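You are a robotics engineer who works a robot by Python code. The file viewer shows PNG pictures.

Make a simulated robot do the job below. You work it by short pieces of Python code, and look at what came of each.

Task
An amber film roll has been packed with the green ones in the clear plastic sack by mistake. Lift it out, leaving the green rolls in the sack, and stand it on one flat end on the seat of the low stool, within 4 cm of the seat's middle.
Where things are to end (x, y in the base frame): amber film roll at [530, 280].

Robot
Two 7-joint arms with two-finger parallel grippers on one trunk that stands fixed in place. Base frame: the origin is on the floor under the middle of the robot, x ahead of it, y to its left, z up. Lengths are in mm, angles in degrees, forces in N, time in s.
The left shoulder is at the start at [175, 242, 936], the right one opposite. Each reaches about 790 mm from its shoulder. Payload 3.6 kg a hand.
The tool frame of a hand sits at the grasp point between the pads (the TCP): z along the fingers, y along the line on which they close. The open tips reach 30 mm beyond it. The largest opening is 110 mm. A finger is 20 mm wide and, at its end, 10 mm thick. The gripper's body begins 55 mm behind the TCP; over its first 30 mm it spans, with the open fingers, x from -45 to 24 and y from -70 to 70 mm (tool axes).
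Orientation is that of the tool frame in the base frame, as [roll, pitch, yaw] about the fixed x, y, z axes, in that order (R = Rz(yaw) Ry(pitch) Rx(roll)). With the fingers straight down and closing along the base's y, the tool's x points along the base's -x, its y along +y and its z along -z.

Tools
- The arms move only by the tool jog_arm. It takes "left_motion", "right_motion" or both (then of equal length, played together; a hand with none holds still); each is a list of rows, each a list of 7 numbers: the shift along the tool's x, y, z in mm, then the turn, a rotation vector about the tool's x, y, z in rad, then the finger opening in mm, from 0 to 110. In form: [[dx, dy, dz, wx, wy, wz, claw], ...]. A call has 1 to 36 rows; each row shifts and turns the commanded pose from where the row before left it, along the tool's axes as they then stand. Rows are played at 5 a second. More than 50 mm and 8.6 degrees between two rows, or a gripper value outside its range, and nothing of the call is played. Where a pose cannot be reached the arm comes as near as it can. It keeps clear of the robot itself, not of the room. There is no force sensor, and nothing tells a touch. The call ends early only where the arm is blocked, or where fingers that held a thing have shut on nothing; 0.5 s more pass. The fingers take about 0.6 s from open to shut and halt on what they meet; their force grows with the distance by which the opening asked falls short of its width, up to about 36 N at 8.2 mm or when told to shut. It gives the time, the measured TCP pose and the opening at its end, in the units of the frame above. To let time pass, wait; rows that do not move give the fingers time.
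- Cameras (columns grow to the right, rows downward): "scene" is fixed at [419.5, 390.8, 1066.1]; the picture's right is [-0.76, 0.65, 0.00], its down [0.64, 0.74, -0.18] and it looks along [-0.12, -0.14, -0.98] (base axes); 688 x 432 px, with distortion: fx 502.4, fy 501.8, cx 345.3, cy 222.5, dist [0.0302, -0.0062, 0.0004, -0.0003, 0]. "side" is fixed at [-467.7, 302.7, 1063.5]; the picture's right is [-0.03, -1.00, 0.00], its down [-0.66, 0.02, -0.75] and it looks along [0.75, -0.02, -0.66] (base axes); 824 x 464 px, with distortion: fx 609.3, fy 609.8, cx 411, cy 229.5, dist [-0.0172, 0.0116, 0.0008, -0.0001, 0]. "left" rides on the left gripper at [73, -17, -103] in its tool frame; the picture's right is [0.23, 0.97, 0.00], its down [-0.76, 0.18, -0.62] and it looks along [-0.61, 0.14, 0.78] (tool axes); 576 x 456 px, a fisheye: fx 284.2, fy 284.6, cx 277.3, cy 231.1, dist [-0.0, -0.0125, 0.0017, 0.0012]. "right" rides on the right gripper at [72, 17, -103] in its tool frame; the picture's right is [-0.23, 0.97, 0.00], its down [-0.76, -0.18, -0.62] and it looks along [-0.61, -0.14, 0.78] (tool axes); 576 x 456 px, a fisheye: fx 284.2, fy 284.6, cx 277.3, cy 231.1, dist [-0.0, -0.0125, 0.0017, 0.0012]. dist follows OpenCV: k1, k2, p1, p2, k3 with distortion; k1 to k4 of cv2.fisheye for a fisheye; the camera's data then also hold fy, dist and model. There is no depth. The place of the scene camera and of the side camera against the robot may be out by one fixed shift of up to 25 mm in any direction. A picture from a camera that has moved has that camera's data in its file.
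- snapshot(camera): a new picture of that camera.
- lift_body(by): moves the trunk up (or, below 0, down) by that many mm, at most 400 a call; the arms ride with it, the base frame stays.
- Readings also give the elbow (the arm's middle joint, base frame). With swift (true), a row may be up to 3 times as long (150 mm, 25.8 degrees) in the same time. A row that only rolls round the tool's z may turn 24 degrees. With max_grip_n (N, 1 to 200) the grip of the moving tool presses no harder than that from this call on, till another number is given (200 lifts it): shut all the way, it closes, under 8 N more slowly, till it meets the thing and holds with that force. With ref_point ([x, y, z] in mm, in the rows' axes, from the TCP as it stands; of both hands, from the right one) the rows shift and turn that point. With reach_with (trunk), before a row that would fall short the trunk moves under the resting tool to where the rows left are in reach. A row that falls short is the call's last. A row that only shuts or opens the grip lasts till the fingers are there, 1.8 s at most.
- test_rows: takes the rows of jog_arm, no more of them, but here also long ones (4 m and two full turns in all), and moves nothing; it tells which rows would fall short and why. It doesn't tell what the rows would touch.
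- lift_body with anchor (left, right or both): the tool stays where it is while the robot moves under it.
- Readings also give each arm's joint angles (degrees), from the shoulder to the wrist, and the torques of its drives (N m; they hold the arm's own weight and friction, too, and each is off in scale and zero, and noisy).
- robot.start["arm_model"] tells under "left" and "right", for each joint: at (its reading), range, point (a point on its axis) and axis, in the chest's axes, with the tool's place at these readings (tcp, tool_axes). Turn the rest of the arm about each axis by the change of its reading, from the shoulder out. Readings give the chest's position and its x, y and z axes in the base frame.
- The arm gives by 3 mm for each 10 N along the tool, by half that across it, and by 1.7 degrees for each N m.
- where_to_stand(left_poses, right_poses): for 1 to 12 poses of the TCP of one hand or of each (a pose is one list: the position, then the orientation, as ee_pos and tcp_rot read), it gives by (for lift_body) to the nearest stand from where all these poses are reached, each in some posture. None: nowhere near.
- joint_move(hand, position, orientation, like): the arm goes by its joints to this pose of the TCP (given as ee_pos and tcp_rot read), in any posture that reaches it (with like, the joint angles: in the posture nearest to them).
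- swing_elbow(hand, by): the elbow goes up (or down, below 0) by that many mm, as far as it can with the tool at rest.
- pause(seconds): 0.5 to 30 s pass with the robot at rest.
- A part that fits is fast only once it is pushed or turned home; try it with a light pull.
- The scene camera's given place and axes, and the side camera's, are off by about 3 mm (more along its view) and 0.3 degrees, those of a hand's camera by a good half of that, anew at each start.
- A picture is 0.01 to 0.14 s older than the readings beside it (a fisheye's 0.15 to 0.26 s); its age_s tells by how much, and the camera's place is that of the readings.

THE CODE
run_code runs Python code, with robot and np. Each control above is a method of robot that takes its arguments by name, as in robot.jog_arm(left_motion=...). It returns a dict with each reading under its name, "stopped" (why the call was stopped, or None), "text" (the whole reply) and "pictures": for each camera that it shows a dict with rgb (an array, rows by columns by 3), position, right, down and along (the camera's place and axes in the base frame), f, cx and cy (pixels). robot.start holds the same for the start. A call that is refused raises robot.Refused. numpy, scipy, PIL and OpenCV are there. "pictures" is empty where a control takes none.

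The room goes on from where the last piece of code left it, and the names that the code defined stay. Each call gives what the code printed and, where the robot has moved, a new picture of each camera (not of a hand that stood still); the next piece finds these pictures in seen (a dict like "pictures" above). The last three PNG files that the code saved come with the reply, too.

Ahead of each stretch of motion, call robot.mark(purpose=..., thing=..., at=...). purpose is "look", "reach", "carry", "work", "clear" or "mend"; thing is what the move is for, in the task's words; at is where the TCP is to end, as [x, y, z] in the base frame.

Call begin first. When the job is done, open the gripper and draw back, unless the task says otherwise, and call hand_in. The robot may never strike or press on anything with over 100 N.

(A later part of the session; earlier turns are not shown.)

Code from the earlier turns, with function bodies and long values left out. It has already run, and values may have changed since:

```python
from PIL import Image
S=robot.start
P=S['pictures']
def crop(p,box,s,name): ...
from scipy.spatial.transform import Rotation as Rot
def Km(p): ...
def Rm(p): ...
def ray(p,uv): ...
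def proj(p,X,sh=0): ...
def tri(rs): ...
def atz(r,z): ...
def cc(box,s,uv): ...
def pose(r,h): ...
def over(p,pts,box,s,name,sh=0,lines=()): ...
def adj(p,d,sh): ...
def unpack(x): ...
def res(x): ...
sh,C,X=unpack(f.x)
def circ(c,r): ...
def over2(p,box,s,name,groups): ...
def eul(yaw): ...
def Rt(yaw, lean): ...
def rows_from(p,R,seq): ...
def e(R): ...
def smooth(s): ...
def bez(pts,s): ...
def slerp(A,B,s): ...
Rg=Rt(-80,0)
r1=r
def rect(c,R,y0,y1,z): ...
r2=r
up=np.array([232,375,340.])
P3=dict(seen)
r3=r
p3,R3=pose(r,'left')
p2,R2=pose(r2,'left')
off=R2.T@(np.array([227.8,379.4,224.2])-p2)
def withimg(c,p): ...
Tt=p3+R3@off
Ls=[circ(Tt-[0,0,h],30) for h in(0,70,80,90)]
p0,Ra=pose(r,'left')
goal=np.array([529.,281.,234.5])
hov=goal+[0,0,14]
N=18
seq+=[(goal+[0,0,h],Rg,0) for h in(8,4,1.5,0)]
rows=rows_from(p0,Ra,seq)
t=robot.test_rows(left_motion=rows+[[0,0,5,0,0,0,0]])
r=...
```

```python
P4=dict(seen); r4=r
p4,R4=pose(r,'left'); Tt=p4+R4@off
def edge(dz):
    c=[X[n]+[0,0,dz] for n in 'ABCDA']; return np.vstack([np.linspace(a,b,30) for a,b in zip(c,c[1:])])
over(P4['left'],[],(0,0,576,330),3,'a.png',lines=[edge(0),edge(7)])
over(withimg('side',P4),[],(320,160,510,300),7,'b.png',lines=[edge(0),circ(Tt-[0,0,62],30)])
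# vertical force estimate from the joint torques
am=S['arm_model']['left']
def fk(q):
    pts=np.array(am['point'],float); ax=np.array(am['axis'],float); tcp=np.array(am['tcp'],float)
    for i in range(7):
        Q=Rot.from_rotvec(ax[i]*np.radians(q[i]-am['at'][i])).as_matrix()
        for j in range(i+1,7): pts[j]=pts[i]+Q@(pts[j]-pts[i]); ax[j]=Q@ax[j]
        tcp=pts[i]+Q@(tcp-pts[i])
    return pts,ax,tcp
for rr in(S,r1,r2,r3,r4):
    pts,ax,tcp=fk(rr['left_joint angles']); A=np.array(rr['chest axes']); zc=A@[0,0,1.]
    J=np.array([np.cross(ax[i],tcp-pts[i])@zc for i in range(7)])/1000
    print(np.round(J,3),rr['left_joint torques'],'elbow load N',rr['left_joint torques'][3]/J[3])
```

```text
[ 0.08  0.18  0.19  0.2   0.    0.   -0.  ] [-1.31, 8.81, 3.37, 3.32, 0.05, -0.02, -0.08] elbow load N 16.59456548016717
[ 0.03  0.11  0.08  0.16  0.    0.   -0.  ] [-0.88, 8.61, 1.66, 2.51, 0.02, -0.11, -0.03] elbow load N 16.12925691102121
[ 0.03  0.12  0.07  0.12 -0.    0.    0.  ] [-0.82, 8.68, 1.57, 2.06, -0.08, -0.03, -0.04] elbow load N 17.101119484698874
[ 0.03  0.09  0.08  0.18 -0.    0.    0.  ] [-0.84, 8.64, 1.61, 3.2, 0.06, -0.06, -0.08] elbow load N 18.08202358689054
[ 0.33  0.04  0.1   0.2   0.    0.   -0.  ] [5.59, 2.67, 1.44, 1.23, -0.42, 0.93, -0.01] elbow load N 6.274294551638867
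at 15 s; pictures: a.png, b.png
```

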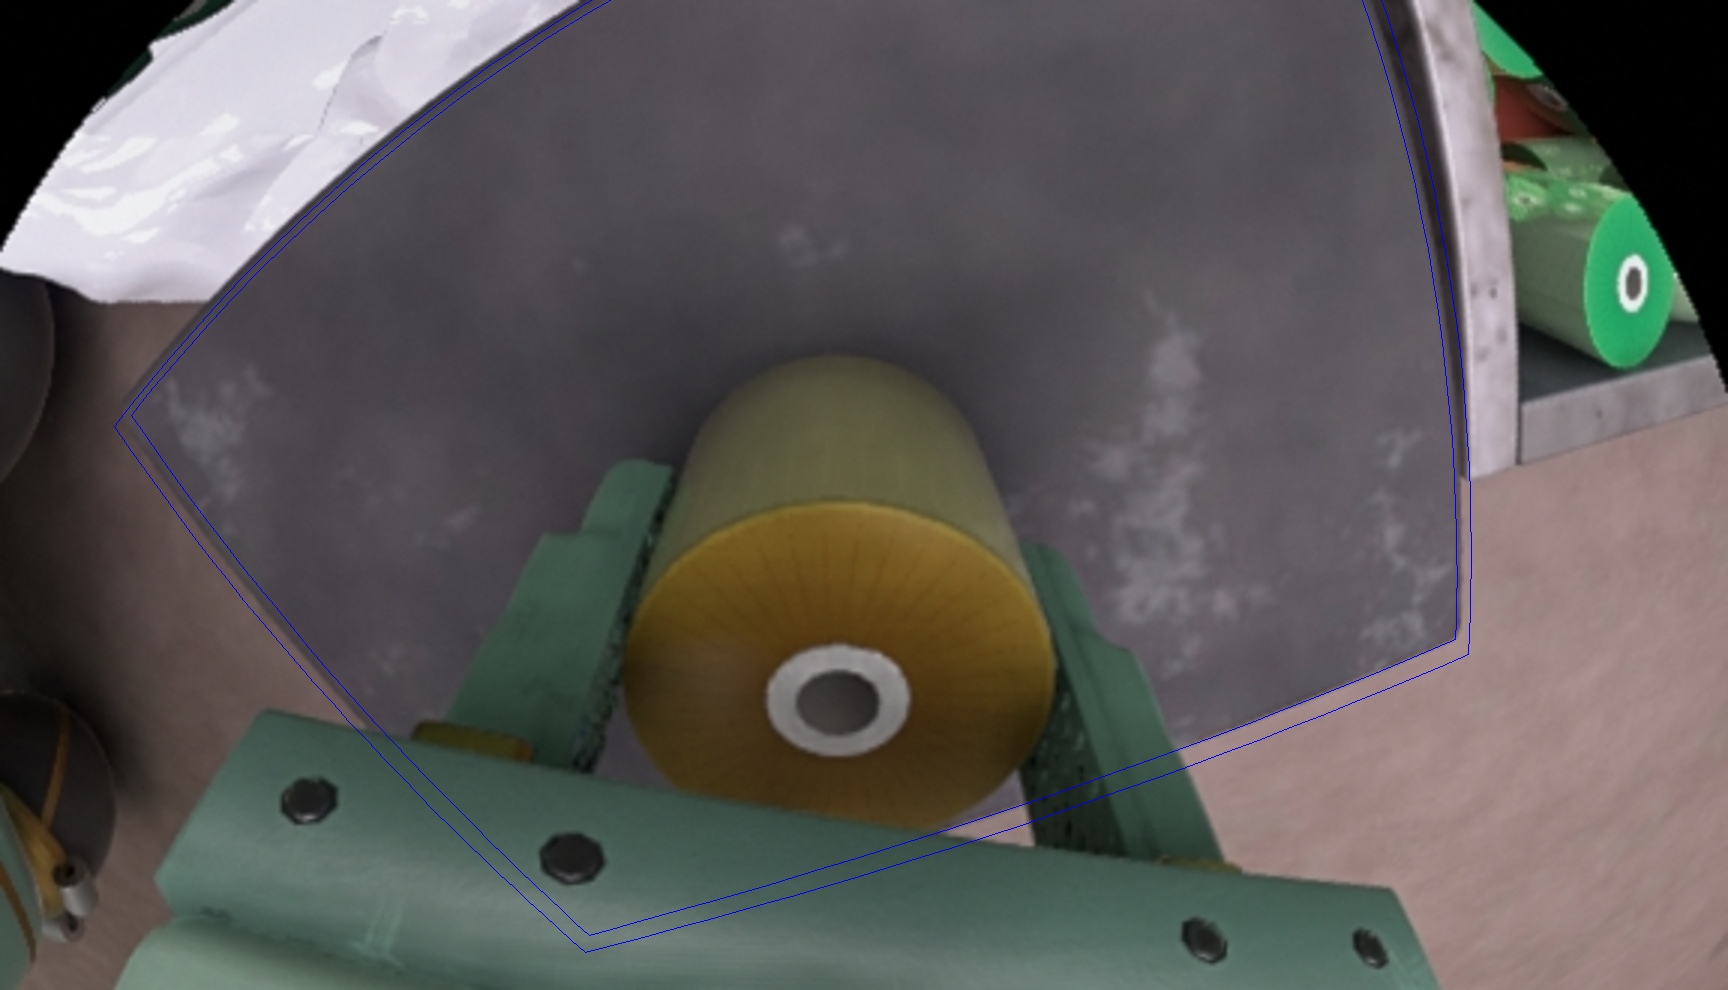

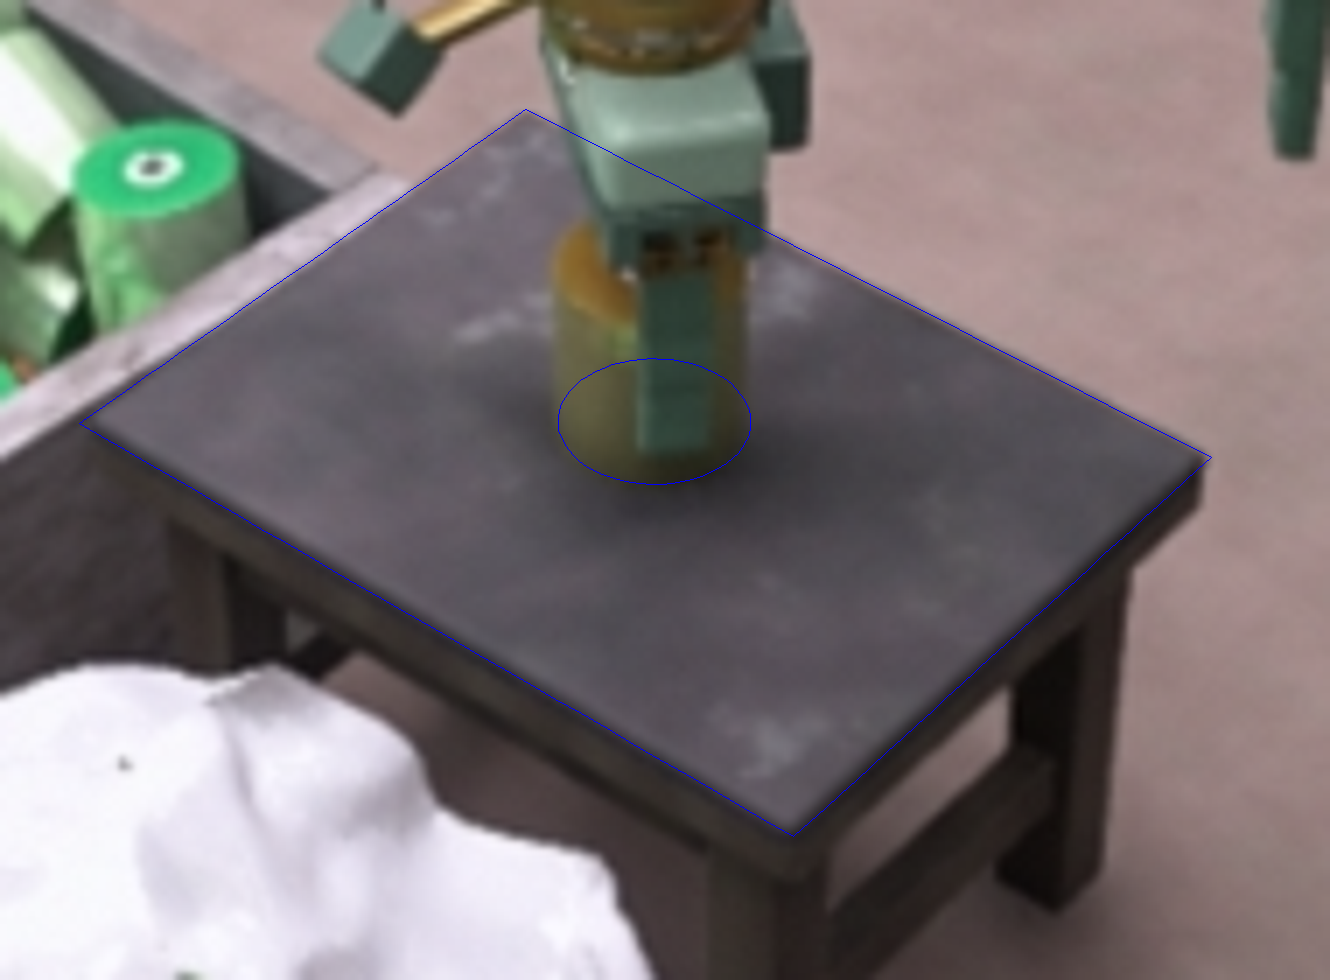

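```python
p0,Ra=pose(r,'left')
end=np.array([490.,305.,385.])
robot.mark(purpose='clear',thing='amber film roll',at=list(map(float,end)))
N=9
seq=[(p0,Ra,92)]+[(bez([p0,p0+[0,0,70],p0+[0,0,120],end],smooth(i/N)),Ra,min(110,92+6*i)) for i in range(1,N+1)]
r=robot.jog_arm(left_motion=rows_from(p0,Ra,seq)); print(r['text'])
```

```text
t: 17.8
left_ee_pos: [489.5, 305.2, 377.6]
left_tcp_rot: [180.0, -0.3, 100.0]
left_width: 109.6
left_joint angles: [32.1, 37.7, -27.8, 99.1, 64.3, -99.5, -21.6]
left_joint torques: [5.84, 6.91, 3.05, 3.72, -0.04, 0.02, -0.11]
left_elbow: [232.9, 421.9, 628.7]
right_ee_pos: [407.1, 58.2, 417.8]
right_tcp_rot: [179.9, 0.1, 179.8]
right_width: 110.0
right_joint angles: [101.9, -9.1, -128.0, 92.6, -132.4, 68.2, -83.8]
right_joint torques: [11.18, -3.2, 6.14, 1.39, -0.01, -0.03, 0.01]
right_elbow: [483.5, -170.6, 773.5]
left joints allow a turn about the tool's z of: [160.0, -230.0]
trunk travel left (down, up): [-8.0, 755.0]
chest position: [182.4, 1.2, 894.6]
chest axes: [[0.8622, -0.0001, -0.5065], [0.0, 1.0, -0.0002], [0.5065, 0.0002, 0.8622]]
at 18 s; pictures: scene, left, side
```

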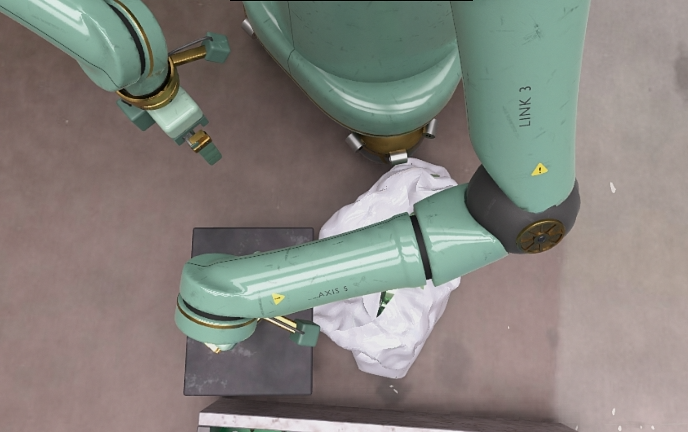

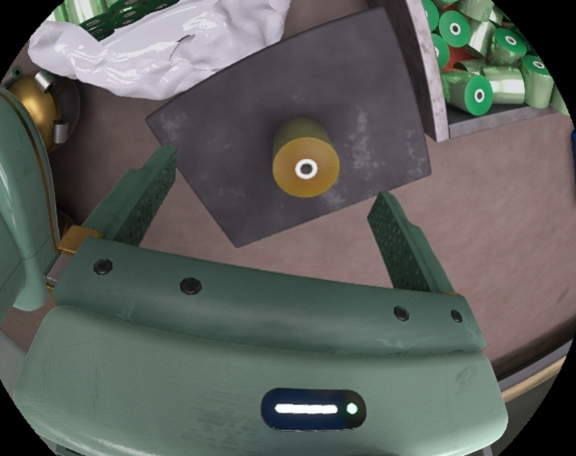

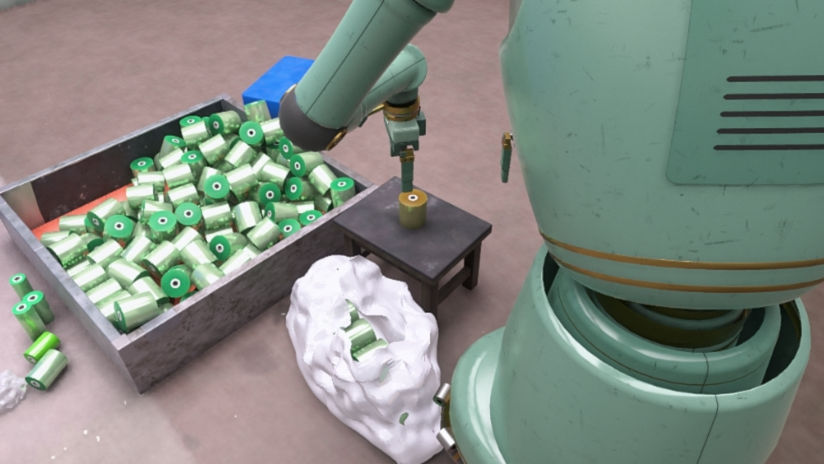

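```python
P5=dict(seen)
F,err=tri([ray(P5['left'],(306.3,168.8)),ray(C['side'],(413,197.5))]); print(F,err)
mid=np.mean([X[n] for n in 'ABCD'],0); print('to middle',np.linalg.norm((F-mid)[:2]),'to goal',np.linalg.norm(F[:2]-[530,280]))
d=np.abs(P5['side']['rgb'].astype(int)-P['side']['rgb'].astype(int)).max(2)
Image.fromarray(np.clip(d*3,0,255).astype(np.uint8)).save('a.png')
```

```text
[528.61 281.06 251.88] [1.2, 1.2]
to middle 1.7333455096290087 to goal 1.749319876360938
at 18 s; pictures: a.png
```

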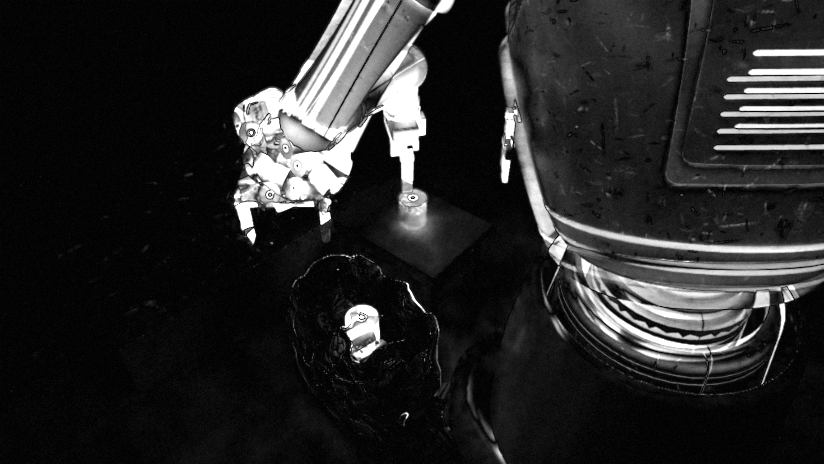

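Request:
hand_in()

```text
Handed in.
```

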